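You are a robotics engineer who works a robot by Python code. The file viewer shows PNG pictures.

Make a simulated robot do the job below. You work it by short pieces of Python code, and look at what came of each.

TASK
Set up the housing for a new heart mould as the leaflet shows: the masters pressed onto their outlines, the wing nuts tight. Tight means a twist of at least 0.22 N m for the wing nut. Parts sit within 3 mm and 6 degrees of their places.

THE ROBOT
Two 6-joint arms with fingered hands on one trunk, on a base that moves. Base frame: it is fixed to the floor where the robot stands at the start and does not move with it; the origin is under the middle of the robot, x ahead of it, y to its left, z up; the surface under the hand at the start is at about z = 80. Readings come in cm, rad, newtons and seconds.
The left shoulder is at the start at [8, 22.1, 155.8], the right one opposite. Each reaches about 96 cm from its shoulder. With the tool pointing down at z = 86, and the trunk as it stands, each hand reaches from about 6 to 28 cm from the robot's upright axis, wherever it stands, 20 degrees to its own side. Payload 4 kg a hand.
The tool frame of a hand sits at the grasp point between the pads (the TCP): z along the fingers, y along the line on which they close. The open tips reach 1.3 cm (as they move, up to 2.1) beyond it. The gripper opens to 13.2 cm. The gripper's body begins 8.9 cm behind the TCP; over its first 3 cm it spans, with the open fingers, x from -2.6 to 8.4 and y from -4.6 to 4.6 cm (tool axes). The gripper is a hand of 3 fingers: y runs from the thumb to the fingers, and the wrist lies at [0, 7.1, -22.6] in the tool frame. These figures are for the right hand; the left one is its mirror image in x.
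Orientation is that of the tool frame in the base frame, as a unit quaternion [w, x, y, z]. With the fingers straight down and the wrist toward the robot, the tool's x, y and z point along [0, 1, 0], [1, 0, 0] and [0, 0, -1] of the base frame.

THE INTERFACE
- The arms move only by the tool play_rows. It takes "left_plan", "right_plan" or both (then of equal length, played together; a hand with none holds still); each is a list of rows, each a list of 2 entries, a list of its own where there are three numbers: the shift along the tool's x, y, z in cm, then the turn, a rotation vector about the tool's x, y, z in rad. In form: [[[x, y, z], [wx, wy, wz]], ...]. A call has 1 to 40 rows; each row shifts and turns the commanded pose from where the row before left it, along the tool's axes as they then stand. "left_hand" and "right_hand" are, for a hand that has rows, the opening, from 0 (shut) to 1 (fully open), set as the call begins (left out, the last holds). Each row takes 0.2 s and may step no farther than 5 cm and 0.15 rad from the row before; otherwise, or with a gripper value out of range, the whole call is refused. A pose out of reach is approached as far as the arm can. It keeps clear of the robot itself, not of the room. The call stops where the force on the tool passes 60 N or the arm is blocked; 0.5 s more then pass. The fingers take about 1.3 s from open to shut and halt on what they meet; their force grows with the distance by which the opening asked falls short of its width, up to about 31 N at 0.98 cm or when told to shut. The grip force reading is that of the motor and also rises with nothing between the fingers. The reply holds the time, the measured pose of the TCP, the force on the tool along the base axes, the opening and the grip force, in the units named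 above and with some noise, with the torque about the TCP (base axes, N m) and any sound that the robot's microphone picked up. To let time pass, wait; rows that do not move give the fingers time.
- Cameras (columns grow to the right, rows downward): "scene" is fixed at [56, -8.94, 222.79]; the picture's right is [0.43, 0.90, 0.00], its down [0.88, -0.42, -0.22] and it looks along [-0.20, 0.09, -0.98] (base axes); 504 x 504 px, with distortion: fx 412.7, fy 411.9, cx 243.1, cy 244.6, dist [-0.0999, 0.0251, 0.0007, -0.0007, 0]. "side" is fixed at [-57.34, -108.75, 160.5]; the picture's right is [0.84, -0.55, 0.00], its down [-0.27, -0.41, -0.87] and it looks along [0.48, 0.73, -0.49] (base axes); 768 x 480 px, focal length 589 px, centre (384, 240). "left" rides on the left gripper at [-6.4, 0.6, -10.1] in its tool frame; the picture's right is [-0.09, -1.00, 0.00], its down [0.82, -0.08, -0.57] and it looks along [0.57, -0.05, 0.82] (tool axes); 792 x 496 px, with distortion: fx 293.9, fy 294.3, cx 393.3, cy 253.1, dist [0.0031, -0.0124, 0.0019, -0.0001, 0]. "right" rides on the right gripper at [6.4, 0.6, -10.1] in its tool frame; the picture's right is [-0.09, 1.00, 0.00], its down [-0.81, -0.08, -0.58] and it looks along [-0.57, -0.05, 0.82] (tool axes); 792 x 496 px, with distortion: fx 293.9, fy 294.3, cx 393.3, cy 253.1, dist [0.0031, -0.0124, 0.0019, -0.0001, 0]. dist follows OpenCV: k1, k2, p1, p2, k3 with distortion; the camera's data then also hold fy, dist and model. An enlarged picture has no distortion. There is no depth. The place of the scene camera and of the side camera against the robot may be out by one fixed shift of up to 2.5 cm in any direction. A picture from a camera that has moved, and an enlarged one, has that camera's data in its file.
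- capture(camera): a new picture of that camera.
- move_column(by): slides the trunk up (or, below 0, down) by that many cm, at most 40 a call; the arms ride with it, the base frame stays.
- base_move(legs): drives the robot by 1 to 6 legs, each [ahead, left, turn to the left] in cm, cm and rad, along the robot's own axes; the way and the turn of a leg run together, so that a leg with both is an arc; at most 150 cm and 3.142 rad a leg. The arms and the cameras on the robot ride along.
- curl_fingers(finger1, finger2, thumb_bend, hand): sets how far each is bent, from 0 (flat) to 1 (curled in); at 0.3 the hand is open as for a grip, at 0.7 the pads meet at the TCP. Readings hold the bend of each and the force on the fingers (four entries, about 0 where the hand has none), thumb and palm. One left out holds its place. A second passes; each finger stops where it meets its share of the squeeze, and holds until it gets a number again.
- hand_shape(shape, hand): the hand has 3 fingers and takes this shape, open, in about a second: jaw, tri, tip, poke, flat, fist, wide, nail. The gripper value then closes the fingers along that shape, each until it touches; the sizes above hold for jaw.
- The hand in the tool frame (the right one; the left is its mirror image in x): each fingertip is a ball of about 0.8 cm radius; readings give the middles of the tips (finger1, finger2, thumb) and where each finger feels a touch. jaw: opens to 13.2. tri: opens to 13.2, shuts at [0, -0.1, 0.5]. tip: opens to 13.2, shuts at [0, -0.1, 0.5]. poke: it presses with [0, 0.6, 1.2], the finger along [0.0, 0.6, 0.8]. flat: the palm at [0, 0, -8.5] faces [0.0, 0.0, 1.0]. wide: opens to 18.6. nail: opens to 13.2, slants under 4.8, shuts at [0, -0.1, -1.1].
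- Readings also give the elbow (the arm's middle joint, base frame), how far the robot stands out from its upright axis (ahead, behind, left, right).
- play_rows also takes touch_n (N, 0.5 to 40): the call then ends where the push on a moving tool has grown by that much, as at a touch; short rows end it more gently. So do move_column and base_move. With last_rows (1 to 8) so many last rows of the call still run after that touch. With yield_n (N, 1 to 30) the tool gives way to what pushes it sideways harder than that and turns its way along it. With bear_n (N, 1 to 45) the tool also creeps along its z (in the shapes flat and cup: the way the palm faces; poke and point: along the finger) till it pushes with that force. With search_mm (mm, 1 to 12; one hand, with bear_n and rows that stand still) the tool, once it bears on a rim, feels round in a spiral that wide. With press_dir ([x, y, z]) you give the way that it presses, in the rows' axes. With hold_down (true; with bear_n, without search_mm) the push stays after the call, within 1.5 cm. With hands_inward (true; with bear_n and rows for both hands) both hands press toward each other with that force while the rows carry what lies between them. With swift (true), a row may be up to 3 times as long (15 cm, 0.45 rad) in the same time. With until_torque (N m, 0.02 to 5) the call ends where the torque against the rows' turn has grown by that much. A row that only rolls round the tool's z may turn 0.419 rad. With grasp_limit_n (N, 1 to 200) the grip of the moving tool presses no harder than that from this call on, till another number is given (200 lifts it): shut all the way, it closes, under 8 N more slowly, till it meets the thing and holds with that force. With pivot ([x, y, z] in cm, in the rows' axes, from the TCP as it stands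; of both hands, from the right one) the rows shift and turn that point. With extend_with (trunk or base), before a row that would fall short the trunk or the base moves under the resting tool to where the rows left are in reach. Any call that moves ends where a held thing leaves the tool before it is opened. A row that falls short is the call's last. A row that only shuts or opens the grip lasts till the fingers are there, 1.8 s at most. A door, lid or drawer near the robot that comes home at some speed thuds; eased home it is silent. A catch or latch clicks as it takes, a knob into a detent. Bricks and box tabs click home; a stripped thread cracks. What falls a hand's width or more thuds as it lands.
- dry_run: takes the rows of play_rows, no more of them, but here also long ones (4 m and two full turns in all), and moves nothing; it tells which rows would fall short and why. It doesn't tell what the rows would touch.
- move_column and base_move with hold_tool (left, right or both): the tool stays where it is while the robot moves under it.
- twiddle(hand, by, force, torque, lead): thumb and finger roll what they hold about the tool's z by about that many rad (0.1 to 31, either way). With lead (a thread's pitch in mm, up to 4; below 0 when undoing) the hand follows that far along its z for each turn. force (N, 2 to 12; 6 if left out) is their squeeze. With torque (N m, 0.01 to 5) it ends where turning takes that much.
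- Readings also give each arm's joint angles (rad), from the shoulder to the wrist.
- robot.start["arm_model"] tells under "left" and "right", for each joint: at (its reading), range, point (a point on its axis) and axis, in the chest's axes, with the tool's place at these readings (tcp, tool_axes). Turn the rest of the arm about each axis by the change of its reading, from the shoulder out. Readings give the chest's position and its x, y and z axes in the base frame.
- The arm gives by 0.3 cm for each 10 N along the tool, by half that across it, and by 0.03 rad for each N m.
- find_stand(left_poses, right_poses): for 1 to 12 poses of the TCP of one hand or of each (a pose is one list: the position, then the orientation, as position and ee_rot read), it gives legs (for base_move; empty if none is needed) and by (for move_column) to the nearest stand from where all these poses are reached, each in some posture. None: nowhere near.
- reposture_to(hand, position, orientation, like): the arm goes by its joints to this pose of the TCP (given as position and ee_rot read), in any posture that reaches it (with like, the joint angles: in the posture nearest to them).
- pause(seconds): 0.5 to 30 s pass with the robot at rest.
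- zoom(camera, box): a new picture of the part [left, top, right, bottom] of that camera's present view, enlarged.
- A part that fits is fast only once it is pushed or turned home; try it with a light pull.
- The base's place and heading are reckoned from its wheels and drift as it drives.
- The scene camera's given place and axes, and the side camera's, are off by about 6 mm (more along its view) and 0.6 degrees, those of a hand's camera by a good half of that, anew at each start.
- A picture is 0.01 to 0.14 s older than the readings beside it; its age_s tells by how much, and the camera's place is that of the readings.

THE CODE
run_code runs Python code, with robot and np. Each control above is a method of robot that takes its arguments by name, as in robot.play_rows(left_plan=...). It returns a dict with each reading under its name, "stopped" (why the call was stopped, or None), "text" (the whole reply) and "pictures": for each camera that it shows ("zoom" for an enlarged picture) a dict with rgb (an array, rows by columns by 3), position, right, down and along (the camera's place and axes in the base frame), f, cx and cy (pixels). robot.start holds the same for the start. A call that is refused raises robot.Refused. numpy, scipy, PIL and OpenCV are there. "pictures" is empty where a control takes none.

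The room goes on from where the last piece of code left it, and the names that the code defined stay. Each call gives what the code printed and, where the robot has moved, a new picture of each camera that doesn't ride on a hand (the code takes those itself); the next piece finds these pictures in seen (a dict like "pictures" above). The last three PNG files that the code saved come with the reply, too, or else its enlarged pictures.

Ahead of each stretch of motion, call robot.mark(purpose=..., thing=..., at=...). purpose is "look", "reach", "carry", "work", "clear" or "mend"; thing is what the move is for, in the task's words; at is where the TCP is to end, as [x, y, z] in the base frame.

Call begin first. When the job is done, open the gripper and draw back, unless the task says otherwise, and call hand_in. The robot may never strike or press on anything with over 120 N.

Request:
begin()

```text
The code runs in /workdir/runs/start0.
t: 0.0
left_position: [60.05, 22.03, 94.32]
left_ee_rot: [0.0, 0.707, 0.708, 0.001]
left_contact_force: [0.1, 0.2, -0.3]
left_wrist_torque: [0.0, 0.04, 0.03]
left_width: 13.2
left_finger_force: 0.0
left_shape: jaw
left_bend: [0.3, 0.3, 0.3]
left_finger forces: [0.0, 0.0, 0.1, 0.0, 0.1, 0.2]
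left_fingertips: [[-1.16, 7.39, 0.46], [1.17, 7.39, 0.47], [-0.04, -7.47, 0.39]]
left_joint angles: [0.0, 0.677, 0.0, 0.649, 0.0, -2.021, 0.0]
left_elbow: [34.65, 22.26, 128.97]
right_position: [39.63, -66.94, 94.18]
right_ee_rot: [-0.002, 0.707, 0.707, 0.0]
right_contact_force: [0.7, 0.2, 0.3]
right_wrist_torque: [0.0, 0.01, 0.02]
right_width: 13.2
right_finger_force: 0.2
right_shape: jaw
right_bend: [0.3, 0.3, 0.3]
right_finger forces: [0.1, 0.0, 0.0, 0.0, 0.0, 0.0]
right_fingertips: [[1.21, 7.39, 0.49], [-1.11, 7.4, 0.51], [-0.05, -7.57, 0.46]]
right_joint angles: [0.864, 0.693, 0.0, 0.618, -0.522, -1.777, -0.848]
right_elbow: [25.8, -42.34, 129.26]
trunk travel left (down, up): [-81.1, 2.9]
robot x, y, heading: [0.08, -0.27, 0.002]
stands out: [72.5, 29.0, 29.1, 72.5]
chest position: [0.5, -0.28, 155.73]
chest axes: [[1.0, 0.0, -0.003], [0.0, 1.0, 0.0013], [0.003, -0.0013, 1.0]]
at 0 s; pictures: scene, side
```

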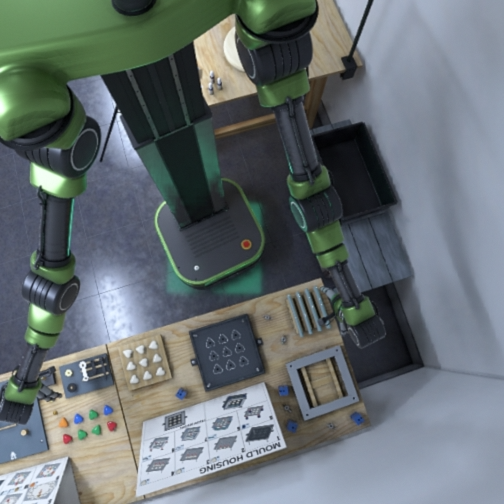

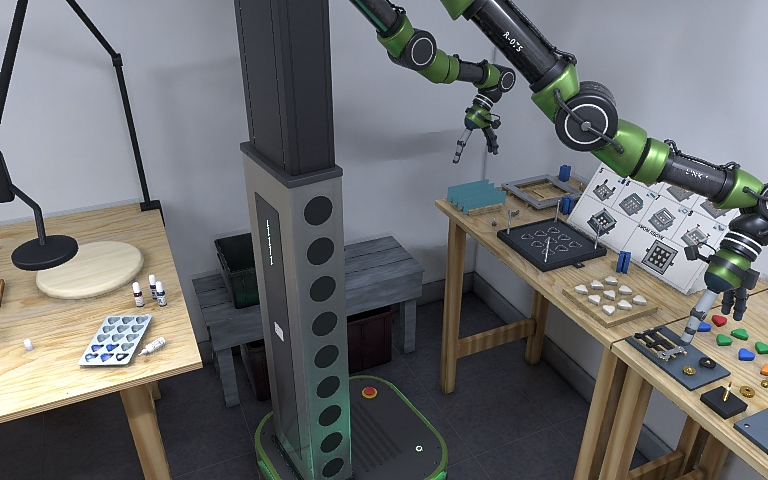

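```python
from PIL import Image
import cv2, os
def save(p,name):
    Image.fromarray(np.asarray(p['rgb']).astype(np.uint8)).save(name)
print(robot.start.keys())
r=robot.zoom(camera='scene',box=[130,370,300,504]); z=r['pictures']['zoom']; print(z['rgb'].shape, {k:v for k,v in z.items() if k!='rgb'})
Image.fromarray(z['rgb']).rotate(180).save('leaf.png')
r=robot.zoom(camera='scene',box=[110,280,380,450]); save(r['pictures']['zoom'],'parts.png')
r=robot.zoom(camera='side',box=[430,140,730,340]); save(r['pictures']['zoom'],'side.png')
print(os.getcwd())
```

```text
dict_keys(['stopped', 'text', 't', 'left_position', 'left_ee_rot', 'left_contact_force', 'left_wrist_torque', 'left_width', 'left_finger_force', 'left_shape', 'left_bend', 'left_finger forces', 'left_fingertips', 'left_joint angles', 'left_elbow', 'right_position', 'right_ee_rot', 'right_contact_force', 'right_wrist_torque', 'right_width', 'right_finger_force', 'right_shape', 'right_bend', 'right_finger forces', 'right_fingertips', 'right_joint angles', 'right_elbow', 'trunk travel left (down, up)', 'robot x, y, heading', 'stands out', 'chest position', 'chest axes', 'pictures', 'arm_model'])
(504, 504, 3) {'position': array([ 56.  ,  -8.94, 222.79]), 'right': array([0.4266, 0.9044, 0.    ]), 'down': array([ 0.8827, -0.4164, -0.2179]), 'along': array([-0.1971,  0.093 , -0.976 ]), 'f': 1172.4, 'cx': 335.3, 'cy': -296.0, 'age_s': 0.108}
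/workdir/runs/start0
at 0 s; pictures: leaf.png, parts.png, side.png
```

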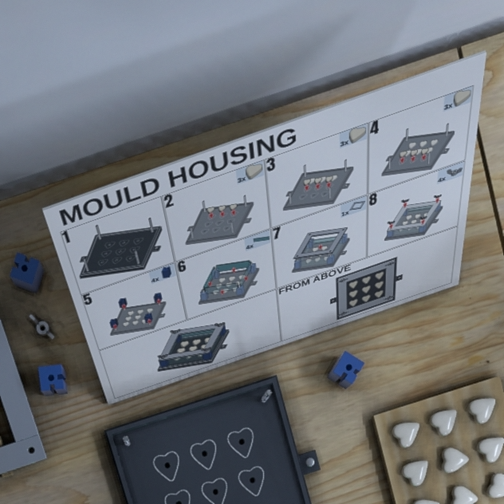

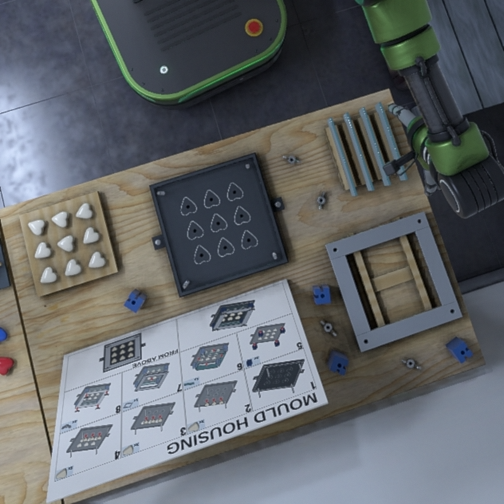

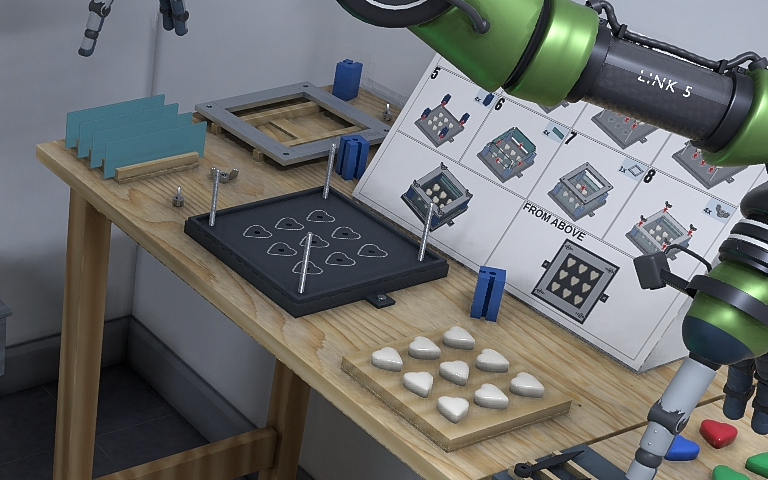

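```python
def zs(cam,box,name,rot=0,scale=2):
    r=robot.zoom(camera=cam,box=box); z=r['pictures']['zoom']
    im=Image.fromarray(z['rgb'])
    if scale!=1: im=im.resize((int(im.width*scale),int(im.height*scale)),Image.LANCZOS)
    if rot: im=im.rotate(rot,Image.BICUBIC)
    im.save(name); return z
zs('scene',[205,380,289,464],'a.png',163)
zs('scene',[165,395,249,479],'b.png',163)
zs('scene',[130,405,214,489],'c.png',163)
```

```text
at 0 s; pictures: a.png, b.png, c.png
```

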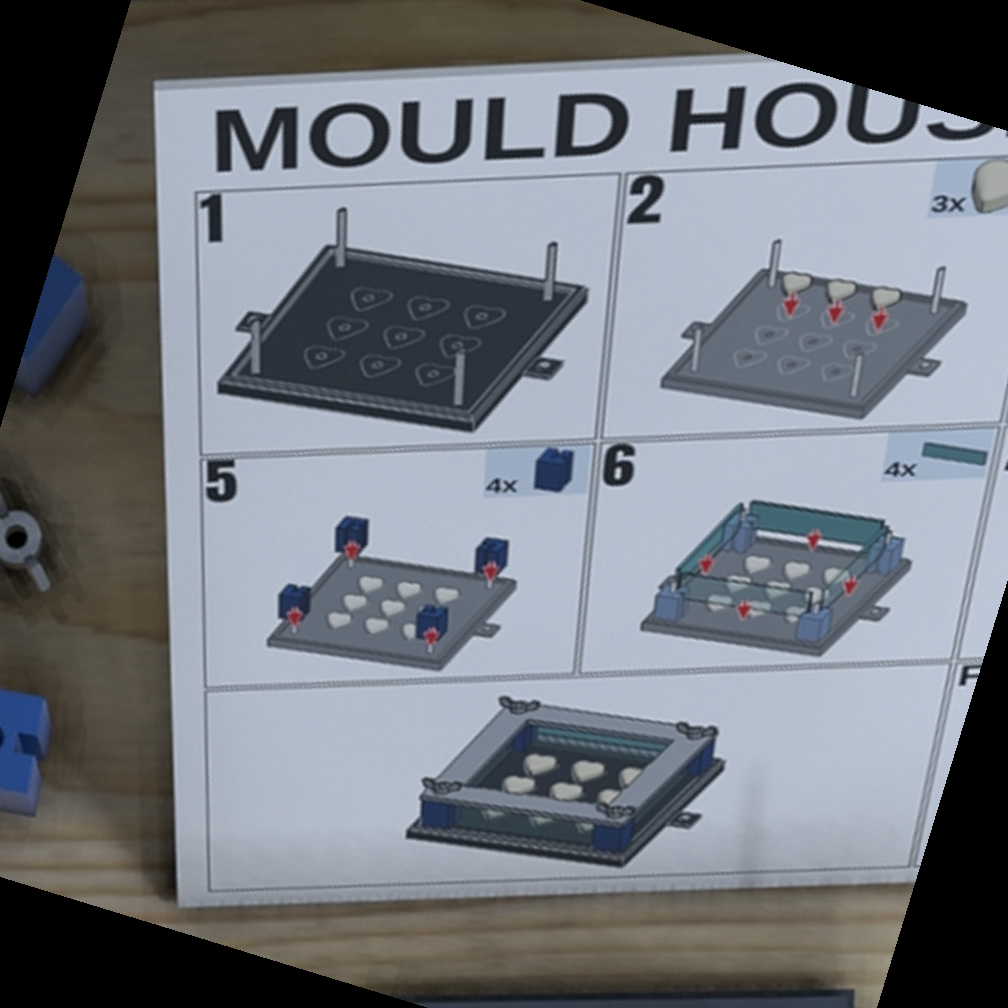

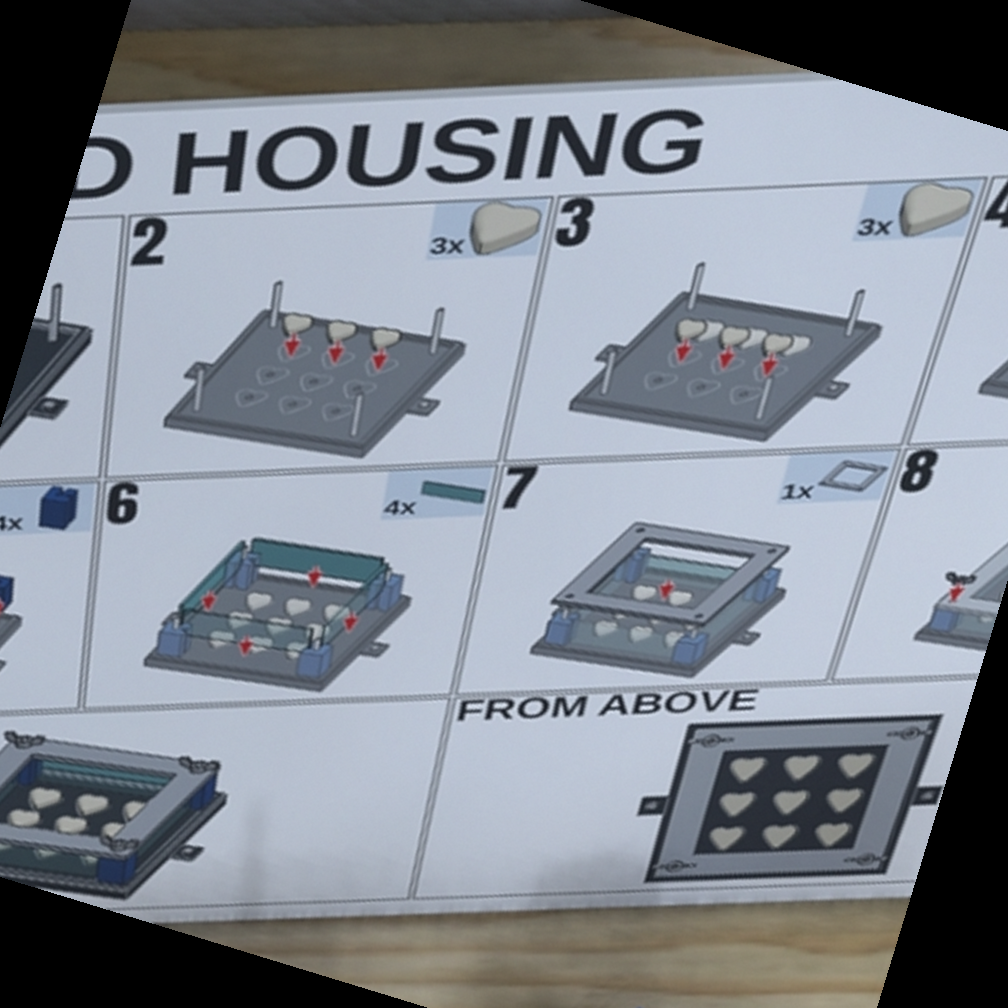

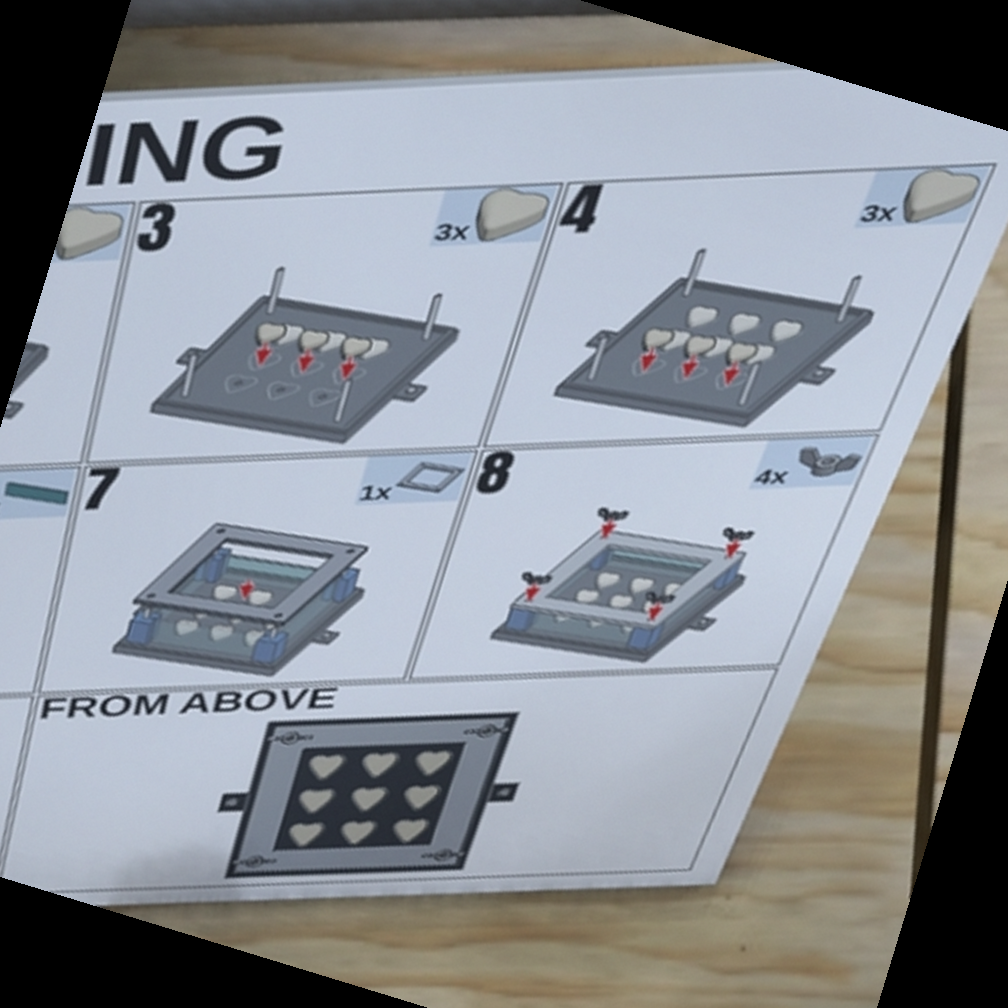

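```python
Z={}
Z['plate']=zs('scene',[186,310,270,394],'a.png')
Z['hearts']=zs('scene',[104,322,188,406],'b.png')
Z['walls']=zs('scene',[258,275,342,359],'c.png')
```

```text
at 0 s; pictures: a.png, b.png, c.png
```

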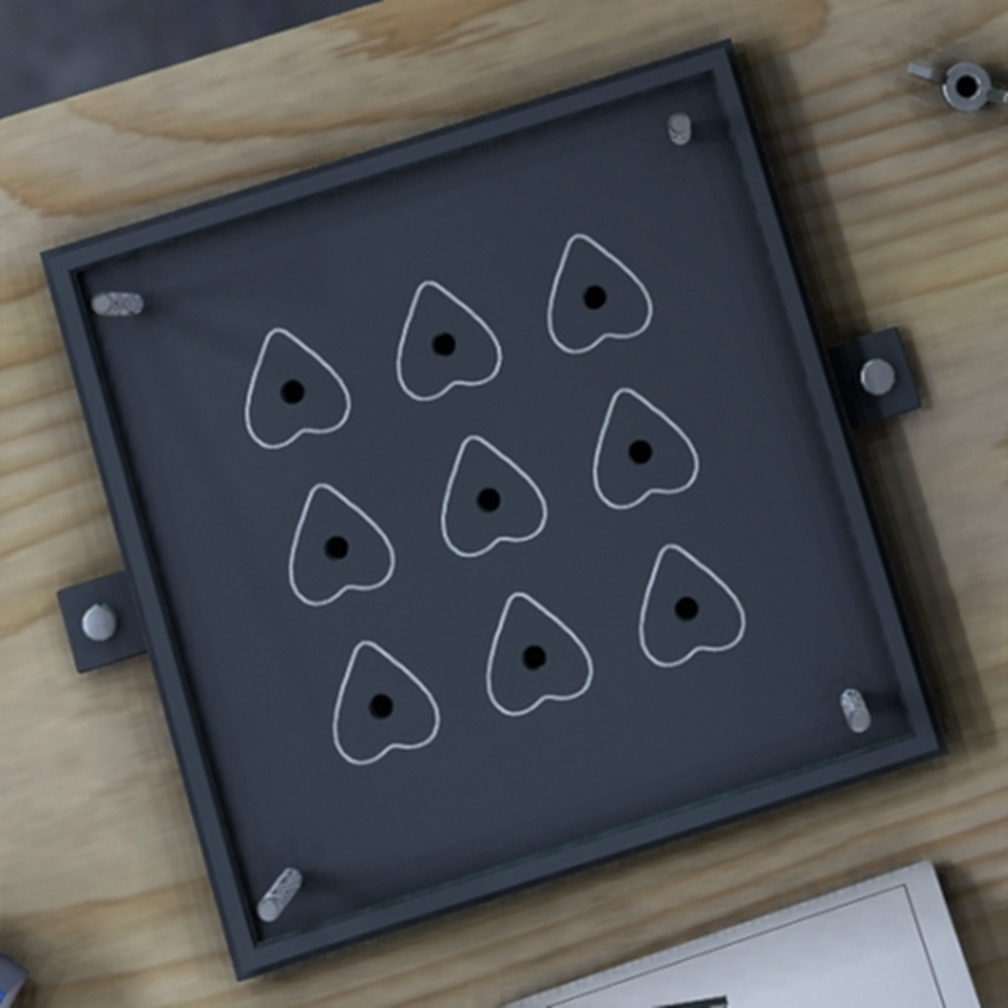

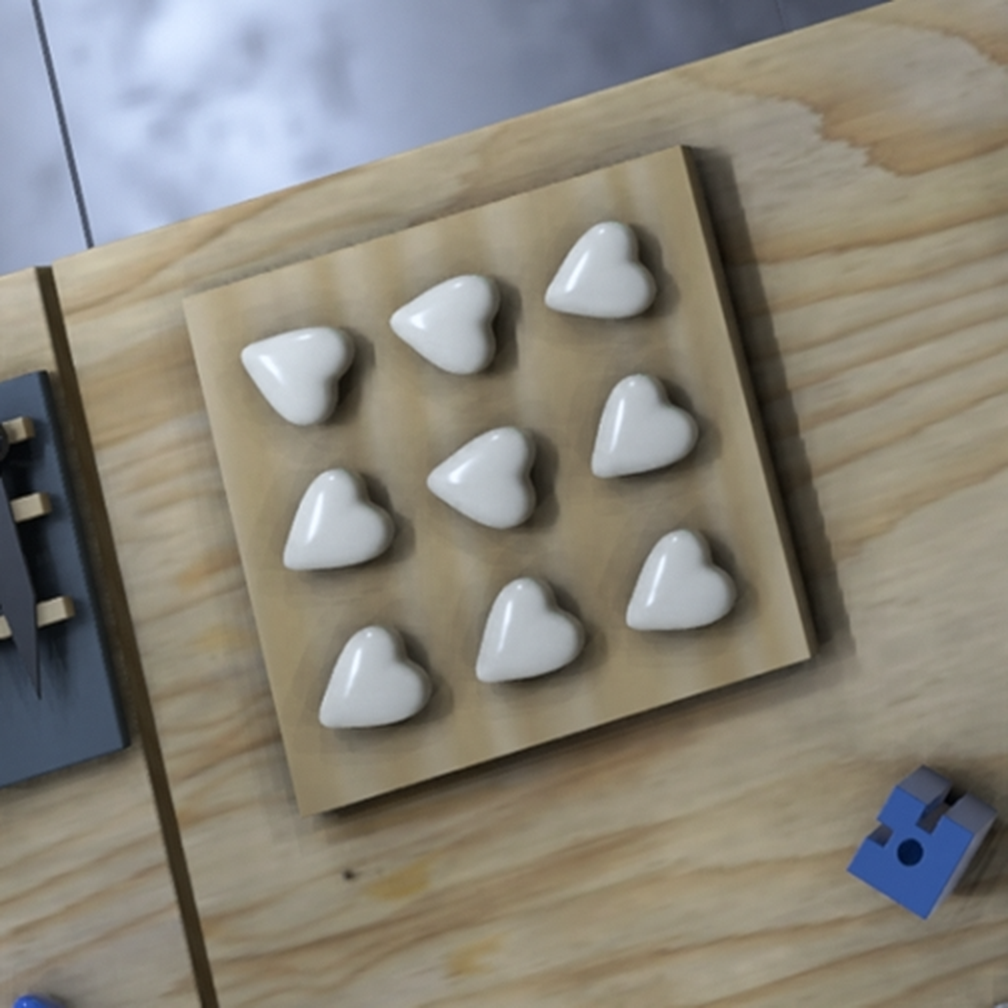

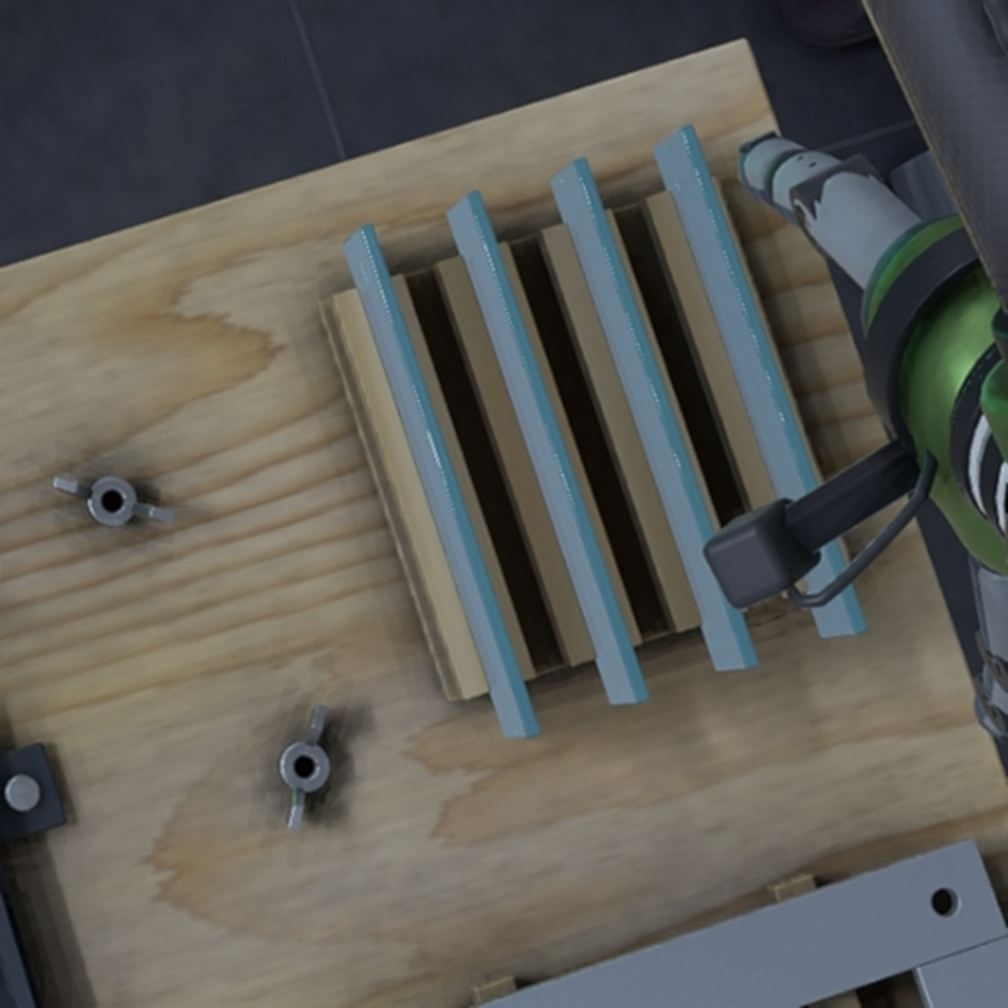

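```python
Z['frame']=zs('scene',[270,340,370,440],'a.png')
Z['s_plate']=zs('side',[490,195,618,275],'b.png',scale=1.5)
Z['s_hearts']=zs('side',[550,245,678,325],'c.png',scale=1.5)
```

```text
at 0 s; pictures: a.png, b.png, c.png
```

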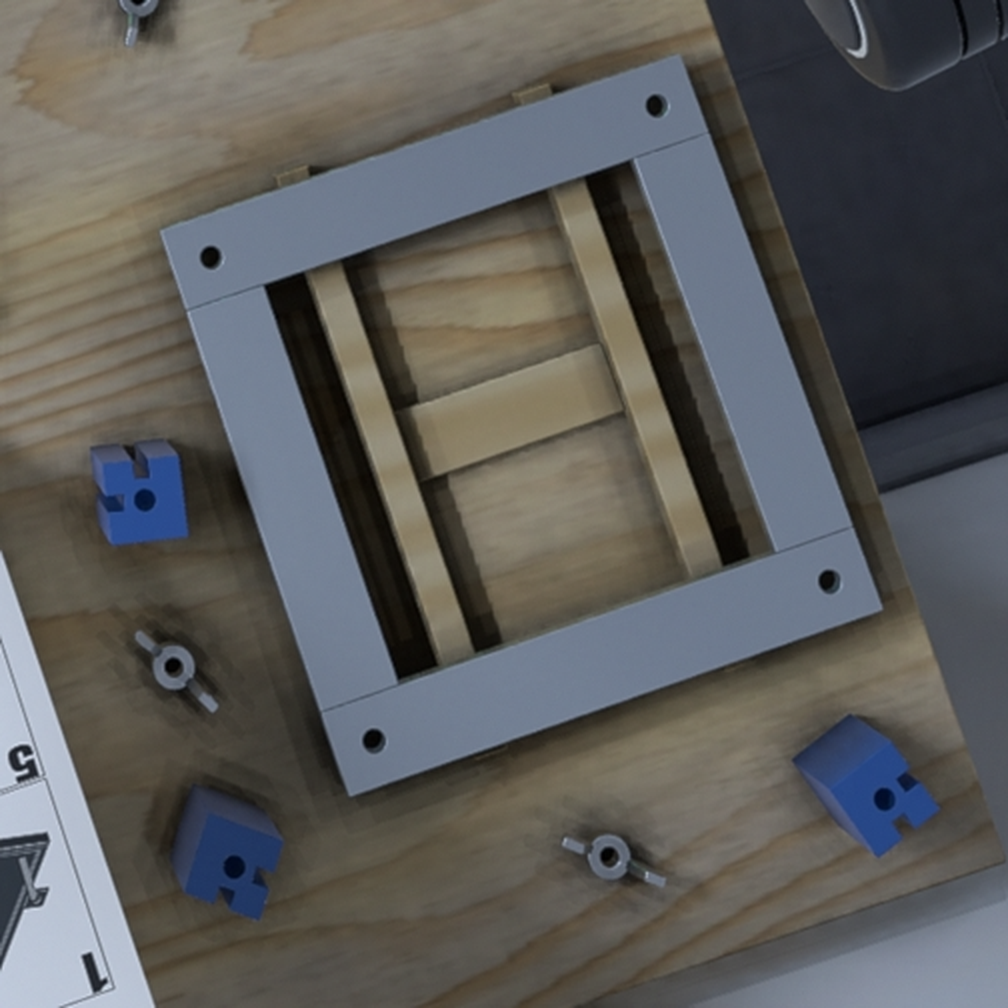

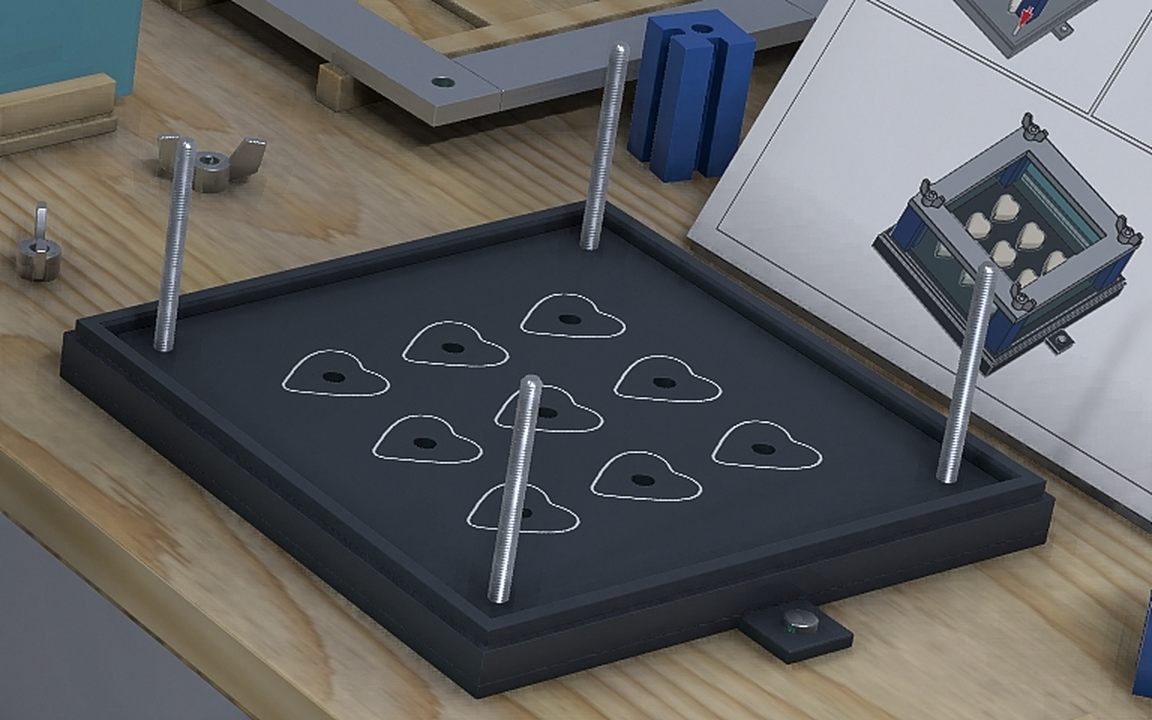

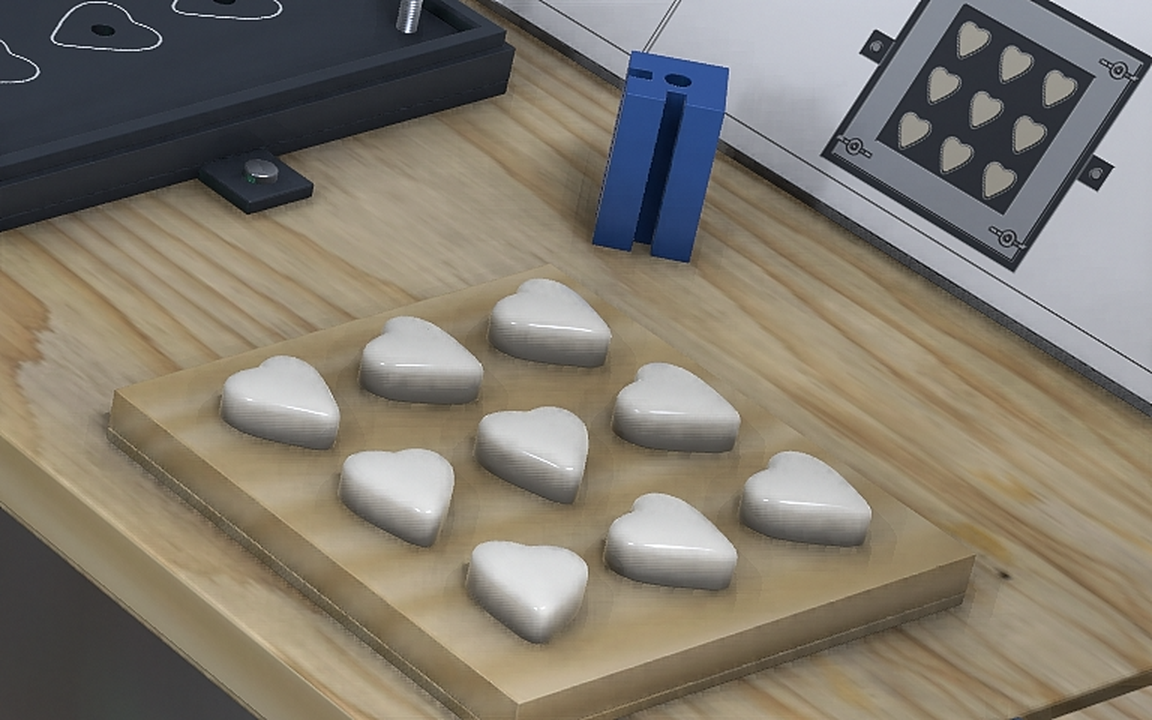

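```python
Z['s_walls']=zs('side',[430,155,558,235],'a.png',scale=1.5)
Z['s_frame']=zs('side',[490,150,618,230],'b.png',scale=1.5)
L0=robot.capture(camera='left')['pictures']['left']
R0=robot.capture(camera='right')['pictures']['right']
Image.fromarray(np.vstack([L0['rgb'],R0['rgb']])).save('c.png')
print({k:v for k,v in L0.items() if k!='rgb'})
print({k:v for k,v in R0.items() if k!='rgb'})
print(robot.start['arm_model'])
```

```text
{'position': array([ 60.54,  15.61, 104.34]), 'right': array([-9.958e-01, -9.210e-02,  3.000e-04]), 'down': array([-0.0751,  0.8137,  0.5764]), 'along': array([-0.0534,  0.574 , -0.8172]), 'f': 293.9, 'cx': 393.3, 'cy': 253.1, 'fy': 294.3, 'dist': array([ 0.0031, -0.0124,  0.0019, -0.0001,  0.    ]), 'model': 'radial', 'age_s': 0.131}
{'position': array([ 40.16, -60.6 , 104.31]), 'right': array([ 0.9957, -0.093 , -0.0025]), 'down': array([-0.0747, -0.8156,  0.5737]), 'along': array([-0.0553, -0.5711, -0.819 ]), 'f': 293.9, 'cx': 393.3, 'cy': 253.1, 'fy': 294.3, 'dist': array([ 0.0031, -0.0124,  0.0019, -0.0001,  0.    ]), 'model': 'radial', 'age_s': 0.119}
{'left': {'at': [0.0007, 0.67719, 0.0, 0.64891, 0.0, -2.02039, -0.00052], 'range': [[-1.8675, 1.8675], [-1.15192, 2.16421], [0.0, 0.0], [0.03491, 2.56563], [-2.86234, 2.86234], [-2.00713, 2.00713], [-3.00197, 3.00197]], 'point': [[7.5, 22.29, 10.37], [7.53, 22.28, 0.01], [14.6, 22.27, -8.74], [34.06, 22.26, -26.76], [43.78, 22.26, -33.06], [66.36, 22.27, -38.63], [61.9, 22.26, -44.02]], 'axis': [[-0.003, 0.0013, 1.0], [0.0007, -1.0, 0.0013], [0.0, 0.0, 0.0], [0.0007, -1.0, 0.0013], [-0.9709, -0.0004, 0.2393], [0.0007, -1.0, 0.0013], [0.6375, 0.0014, 0.7705]], 'slides': [False, False, False, False, False, False, False], 'tcp': [59.45, 22.23, -61.24], 'tool_axes': [[-0.0003, 1.0, -0.0016],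 [1.0, 0.0003, 0.0069], [0.0069, -0.0016, -1.0]]}, 'right': {'at': [0.86324, 0.69237, 0.0, 0.61732, -0.52116, -1.77675, -0.84788], 'range': [[-1.8675, 1.8675], [-1.15192, 2.16421], [0.0, 0.0], [0.03491, 2.56563], [-2.86234, 2.86234], [-2.00713, 2.00713], [-3.00197, 3.00197]], 'point': [[7.5, -21.87, 10.43], [7.53, -21.89, 0.06], [12.22, -27.35, -8.57], [25.06, -42.33, -26.3], [31.32, -49.63, -32.76], [45.94, -66.71, -38.7], [41.47, -66.72, -44.09]], 'axis': [[0.003, -0.0013, -1.0], [-0.76, -0.65, -0.0015], [0.0, 0.0, 0.0], [-0.76, -0.65, -0.0015], [0.6287, -0.7345, -0.2553], [-0.577, -0.6608, 0.4801], [-0.6389, -0.0011, -0.7693]], 'slides': [False, False, False, False, False, False, False], 'tcp': [38.99, -66.74, -61.3], 'tool_axes': [[0.0001, 1.0, -0.0015], [1.0, -0.0001, 0.0051], [0.0051, -0.0015, -1.0]]}}
at 0 s; pictures: a.png, b.png, c.png
```

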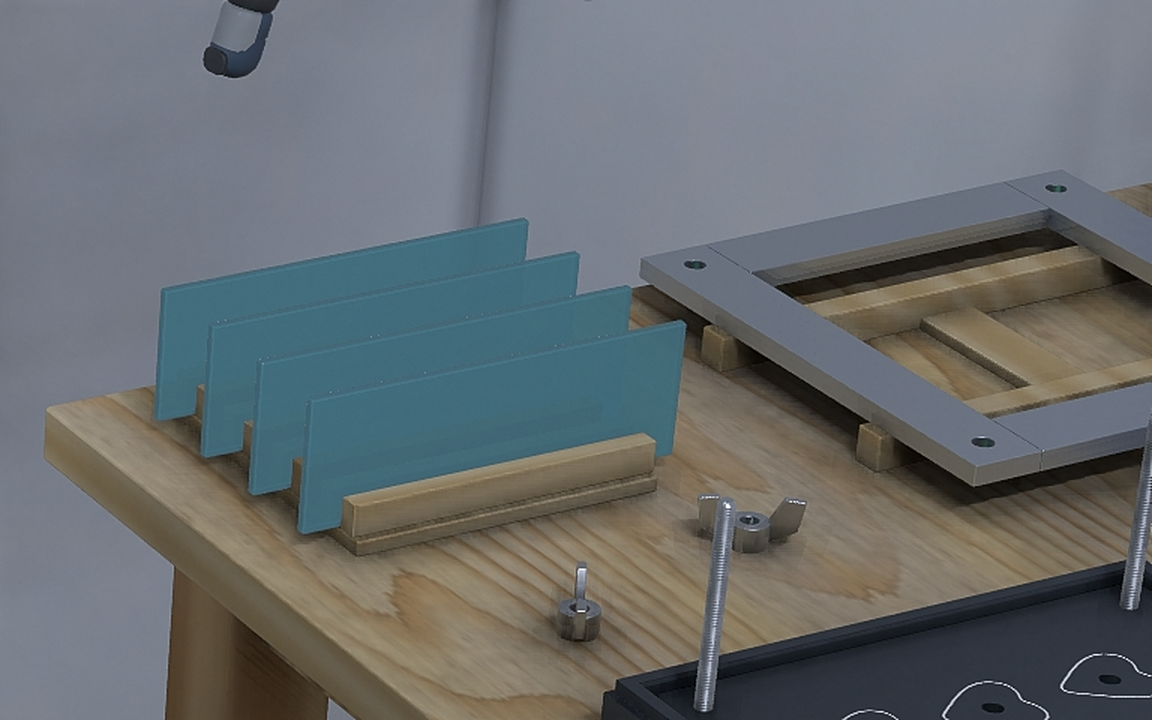

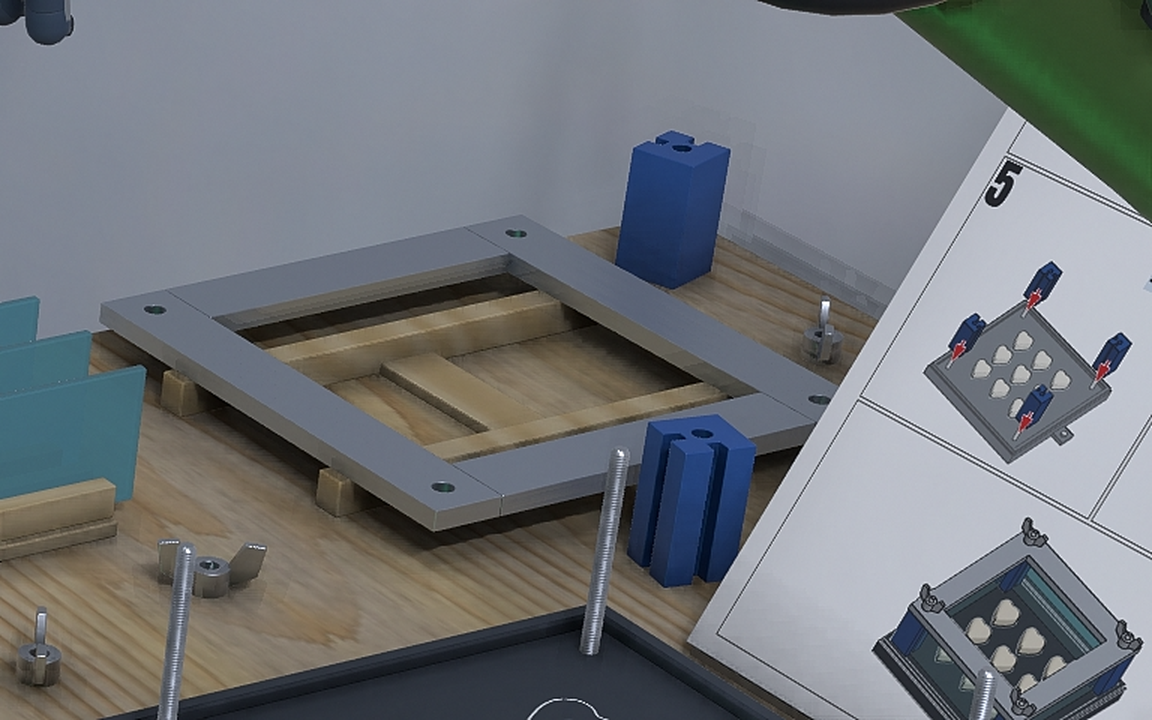

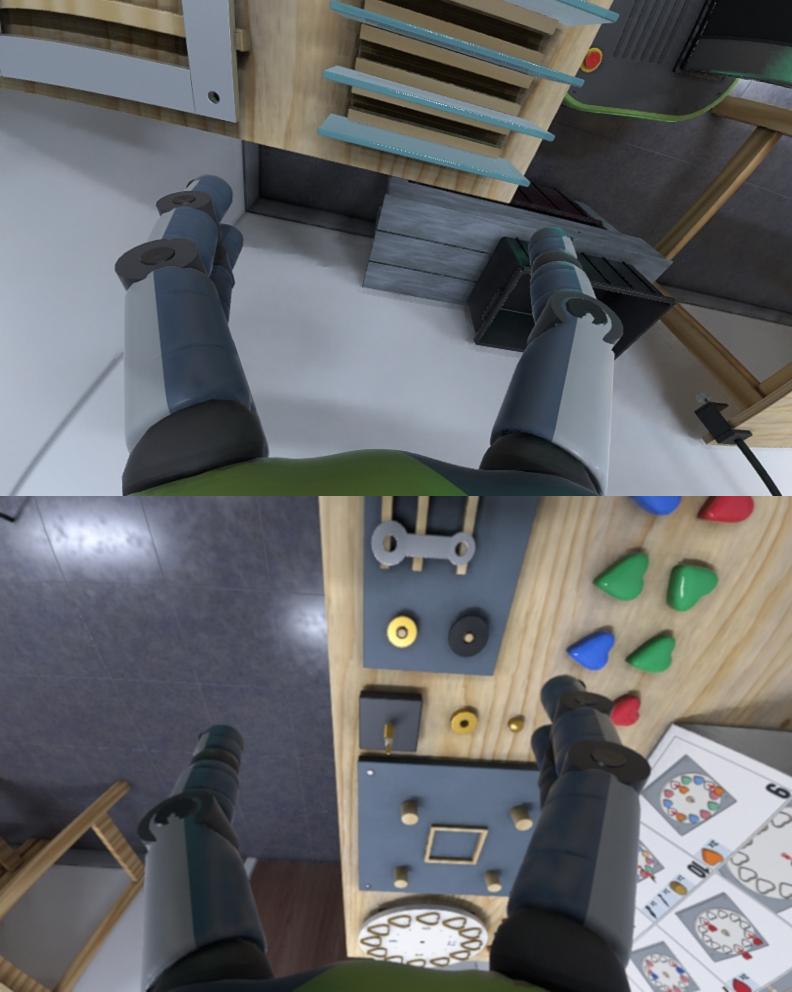

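```python
from scipy.spatial.transform import Rotation as Rot
from scipy.optimize import least_squares
np.set_printoptions(precision=3,suppress=True,linewidth=160)
def camR(c):
    M=np.array([c['right'],c['down'],c['along']],float).T
    U,_,V=np.linalg.svd(M); return U@V
def ray(c,u,v,s=1):
    u=(u+0.5)/s-0.5; v=(v+0.5)/s-0.5
    fy=c.get('fy',c['f'])
    if 'dist' in c and c['dist'] is not None:
        K=np.array([[c['f'],0,c['cx']],[0,fy,c['cy']],[0,0,1]])
        x,y=cv2.undistortPoints(np.array([[[u,v]]],float),K,np.array(c['dist'],float))[0,0]
    else: x,y=(u-c['cx'])/c['f'],(v-c['cy'])/fy
    d=camR(c)@np.array([x,y,1]); return np.array(c['position'],float),d/np.linalg.norm(d)
def proj(c,P,s=1):
    P=np.atleast_2d(np.array(P,float)); Q=(P-np.array(c['position']))@camR(c)
    x=Q[:,0]/Q[:,2]; y=Q[:,1]/Q[:,2]
    if 'dist' in c and c['dist'] is not None:
        k1,k2,p1,p2,k3=c['dist']; r2=x*x+y*y; f=1+k1*r2+k2*r2*r2+k3*r2**3
        x,y=x*f+2*p1*x*y+p2*(r2+2*x*x), y*f+p1*(r2+2*y*y)+2*p2*x*y
    uv=np.c_[x*c['f']+c['cx'],y*c.get('fy',c['f'])+c['cy']]
    return (uv+0.5)*s-0.5
def onz(c,u,v,z,s=1):
    o,d=ray(c,u,v,s); return o+d*(z-o[2])/d[2]
def tri(*rays):
    A=np.zeros((3,3));b=np.zeros(3)
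    for o,d in rays:
        M=np.eye(3)-np.outer(d,d);A+=M;b+=M@o
    P=np.linalg.solve(A,b)
    return P,max(np.linalg.norm(np.cross(P-o,d)) for o,d in rays)
sc_h=[(594,297),(444,344),(292,391),(640,452),(488,499),(337,547),(686,608),(534,657),(381,706)]
sd_h=[(334,377),(425,443),(522,513),(453,348),(547,412),(643,480),(570,319),(664,382),(762,449)]
for a,b in zip(sc_h,sd_h): print('hole',*tri(ray(Z['plate'],*a,2),ray(Z['s_plate'],*b,1.5)))
sc_r=[(679,124),(103,303),(858,720),(268,910)]; sd_r=[(186,143),(532,380),(620,48),(988,268)]
for a,b in zip(sc_r,sd_r): print('rodtop',*tri(ray(Z['plate'],*a,2),ray(Z['s_plate'],*b,1.5)))
for a,b in zip([(655,105),(210,257),(829,580),(373,740)],[(154,309),(443,487),(516,233),(820,400)]): print('framehole',*tri(ray(Z['frame'],*a,2),ray(Z['s_frame'],*b,1.5)))
for a,b in zip([(144,499),(884,798)],[(703,433),(682,148)]): print('post',*tri(ray(Z['frame'],*a,2),ray(Z['s_frame'],*b,1.5)))
print('post',*tri(ray(Z['hearts'],909,851,2),ray(Z['s_hearts'],678,79,1.5)))
for a,b in zip([(112,500),(304,766)],[(580,606),(750,519)]): print('nut',*tri(ray(Z['walls'],*a,2),ray(Z['s_walls'],*b,1.5)))
for a,b in zip([(367,226),(533,735),(688,126),(859,631)],[(311,401),(682,322),(165,289),(524,219)]): print('wall',*tri(ray(Z['walls'],*a,2),ray(Z['s_walls'],*b,1.5)))
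print('tablecorner',*tri(ray(Z['walls'],746,39,2),ray(Z['s_walls'],46,408,1.5)))
for a,b in zip([(682,146),(184,298),(303,814)],[(116,391),(519,704),(975,556)]): print('board',*tri(ray(Z['hearts'],*a,2),ray(Z['s_hearts'],*b,1.5)))
```

```text
hole [ 54.419 -10.946  80.048] 0.215686814610078
hole [ 53.773 -15.405  80.056] 0.22005757357869435
hole [ 53.119 -19.914  80.059] 0.20171631182100064
hole [ 58.918 -11.594  80.015] 0.2067142097216757
hole [ 58.255 -16.087  80.071] 0.19094397851021577
hole [ 57.613 -20.526  80.052] 0.20549213270531894
hole [ 63.391 -12.256  80.019] 0.18311144075719576
hole [ 62.751 -16.716  80.038] 0.20152410810849375
hole [ 62.102 -21.183  80.022] 0.22020154623679092
rodtop [51.24  -6.718 87.232] 0.2517062450861074
rodtop [ 48.881 -23.017  87.34 ] 0.25948541940546904
rodtop [67.61  -9.127 87.122] 0.19626220828411486
rodtop [ 65.248 -25.433  87.222] 0.23145594782552095
framehole [73.838 17.736 80.437] 0.11336326035387738
framehole [71.723  1.337 80.511] 0.1519910975333504
framehole [90.354 15.668 80.298] 0.048348458863737134
framehole [88.206 -0.768 80.38 ] 0.1006483820189547
post [77.47  -4.413 83.359] 0.12380972535225229
post [96.462 13.553 83.1  ] 0.05063681906706407
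post [ 64.082 -35.126  83.578] 0.20160074776536355
nut [53.608  1.445 79.365] 0.18191047466208135
nut [62.769  3.121 79.29 ] 0.1533073657939849
wall [49.866 11.064 83.876] 0.16233058374928167
wall [64.508  8.903 83.892] 0.16972746837265004
wall [51.263 20.624 83.952] 0.12379964279145873
wall [65.882 18.454 83.867] 0.1569861426828809
tablecorner [49.481 24.627 78.229] 0.14036929059676306
board [ 43.333 -34.006  80.055] 0.26906841515840224
board [ 41.151 -48.845  80.096] 0.25585355526846243
board [ 56.    -51.087  80.029] 0.1752813641298043
at 0 s; pictures: none, as the robot has not moved
```

```python
import time
AM=robot.start['arm_model']
def q2R(q): return Rot.from_quat([q[1],q[2],q[3],q[0]]).as_matrix()
def R2q(R):
    q=Rot.from_matrix(R).as_quat(); return [float(q[3]),float(q[0]),float(q[1]),float(q[2])]
def Rdown(psi):
    a=np.radians(psi); return np.array([[-np.sin(a),np.cos(a),0],[np.cos(a),np.sin(a),0],[0,0,-1.]]).T
def rod(ax,a):
    K=np.array([[0,-ax[2],ax[1]],[ax[2],0,-ax[0]],[-ax[1],ax[0],0]]); return np.eye(3)+np.sin(a)*K+(1-np.cos(a))*K@K
IDX=[0,1,3,4,5,6]
def fk(h,q):
    m=AM[h]; R=np.eye(3); t=np.zeros(3); pts=[];axs=[]
    for k,i in enumerate(IDX):
        p=np.array(m['point'][i]); ax=np.array(m['axis'][i]); ax=ax/np.linalg.norm(ax)
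        pts.append(R@p+t); axs.append(R@ax)
        Ri=rod(ax,q[k]-m['at'][i]); t=R@(p-Ri@p)+t; R=R@Ri
    return R@np.array(m['tcp'])+t, R@np.array(m['tool_axes']).T, np.array(pts), np.array(axs)
def ik(h,p,Rt,q0,it=40):
    q=np.array(q0,float)
    for _ in range(it):
        P,R,pts,axs=fk(h,q)
        e=np.r_[p-P,20*Rot.from_matrix(Rt@R.T).as_rotvec()]
        if np.linalg.norm(e)<1e-2: break
        J=np.vstack([np.cross(axs,P-pts).T,20*axs.T])
        dq=J.T@np.linalg.solve(J@J.T+0.3*np.eye(6),e); n=np.abs(dq).max()
        q+=dq*min(1,0.3/n)
    return q,np.linalg.norm(e)
def margin(h,q):
    rg=np.array([AM[h]['range'][i] for i in IDX]); return np.minimum(q-rg[:,0],rg[:,1]-q)
def yawrange(h,P,base,cz):
    Rb=Rot.from_euler('z',base[2],degrees=True).as_matrix()
    p=Rb.T@(np.array(P)-np.array([base[0],base[1],cz]))-np.array([0.45,0,0])
    sh=np.array(AM[h]['point'][1]); hd=np.degrees(np.arctan2(p[1]-sh[1],p[0]-sh[0]))
    q0=np.array([np.radians(hd)*(1 if h=='left' else -1),0.6,1.0,0,-1.8,0])
    ok=[]
    for sgn in (1,-1):
        q=q0.copy()
        for d in range(0,200,10):
            psi=hd+sgn*d
            q,e=ik(h,p,Rdown(psi),q)
            if e<0.1 and margin(h,q).min()>0.03: ok.append(round(psi+base[2]))
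            if e>0.1: q=q0.copy(); q[5]=0
    ok=sorted(set(ok)); segs=[]
    for a in ok:
        if segs and a-segs[-1][1]<=11: segs[-1][1]=a
        else: segs.append([a,a])
    return segs
for base,cz in [((20,-14,-8),140),((20,-14,-8),130),((15,-14,-8),135)]:
    print(base,cz)
    for h,n,P in [('right','board',(50,-42,81)),('right','plate',(58,-16,81)),('right','farleft',(67,-9,88)),('right','post1',(64,-35,82)),('left','plate',(58,-16,85)),('left','post2',(77,-4,82)),('left','post3',(88,-7,82)),('left','post4',(96,13.5,82)),('left','rack',(58,15,83)),('left','frame',(82,16,81)),('right','frame',(80,0,81)),('left','nut',(53.6,1.4,80))]:
        print('  ',h,n,yawrange(h,P,base,cz))
Z['s_lh']=zs('side',[420,90,548,170],'a.png',scale=1.5)
Z['s_rh']=zs('side',[640,270,768,350],'b.png',scale=1.5)
Z['c_rh']=zs('scene',[0,350,84,434],'c.png')
```

```text
(20, -14, -8) 140
   right board [[-182, -92], [68, 158]]
   right plate [[-138, -48], [112, 202]]
   right farleft [[-137, -47], [113, 203]]
   right post1 [[-167, -77], [83, 173]]
   left plate [[-210, -130], [50, 130]]
   left post2 [[-183, -83], [57, 157]]
   left post3 [[-184, -74], [46, 156]]
   left post4 [[-164, -114], [126, 176]]
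   left rack [[-153, -73], [107, 187]]
   left frame [[-160, -50], [70, 180]]
   right frame [[-136, -96], [164, 204]]
   left nut [[-184, -94], [66, 156]]
(20, -14, -8) 130
   right board [[-182, -112], [88, 158]]
   right plate [[-138, -68], [132, 202]]
   right farleft [[-127, -67], [133, 203]]
   right post1 [[-167, -97], [103, 173]]
   left plate [[-210, -150], [70, 130]]
   left post2 [[-183, -103], [77, 157]]
   left post3 [[-184, -84], [56, 156]]
   left post4 [[-164, -74], [86, 176]]
   left rack [[-153, -93], [127, 187]]
   left frame [[-160, -80], [100, 180]]
   right frame [[-136, -56], [124, 204]]
   left nut [[-184, -114], [86, 156]]
(15, -14, -8) 135
   right board [[-180, -100], [80, 160]]
   right plate [[-141, -51], [109, 199]]
   right farleft [[-139, -49], [111, 201]]
   right post1 [[-168, -88], [92, 172]]
   left plate [[-206, -136], [64, 134]]
   left post2 [[-182, -92], [68, 158]]
   left post3 [[-183, -93], [67, 157]]
   left post4 [[-165, -135], [145, 175]]
   left rack [[-156, -76], [104, 184]]
   left frame [[-161, -51], [69, 179]]
   right frame [[-139, -119], [181, 201]]
   left nut [[-181, -101], [79, 159]]
at 0 s; pictures: a.png, b.png, c.png
```

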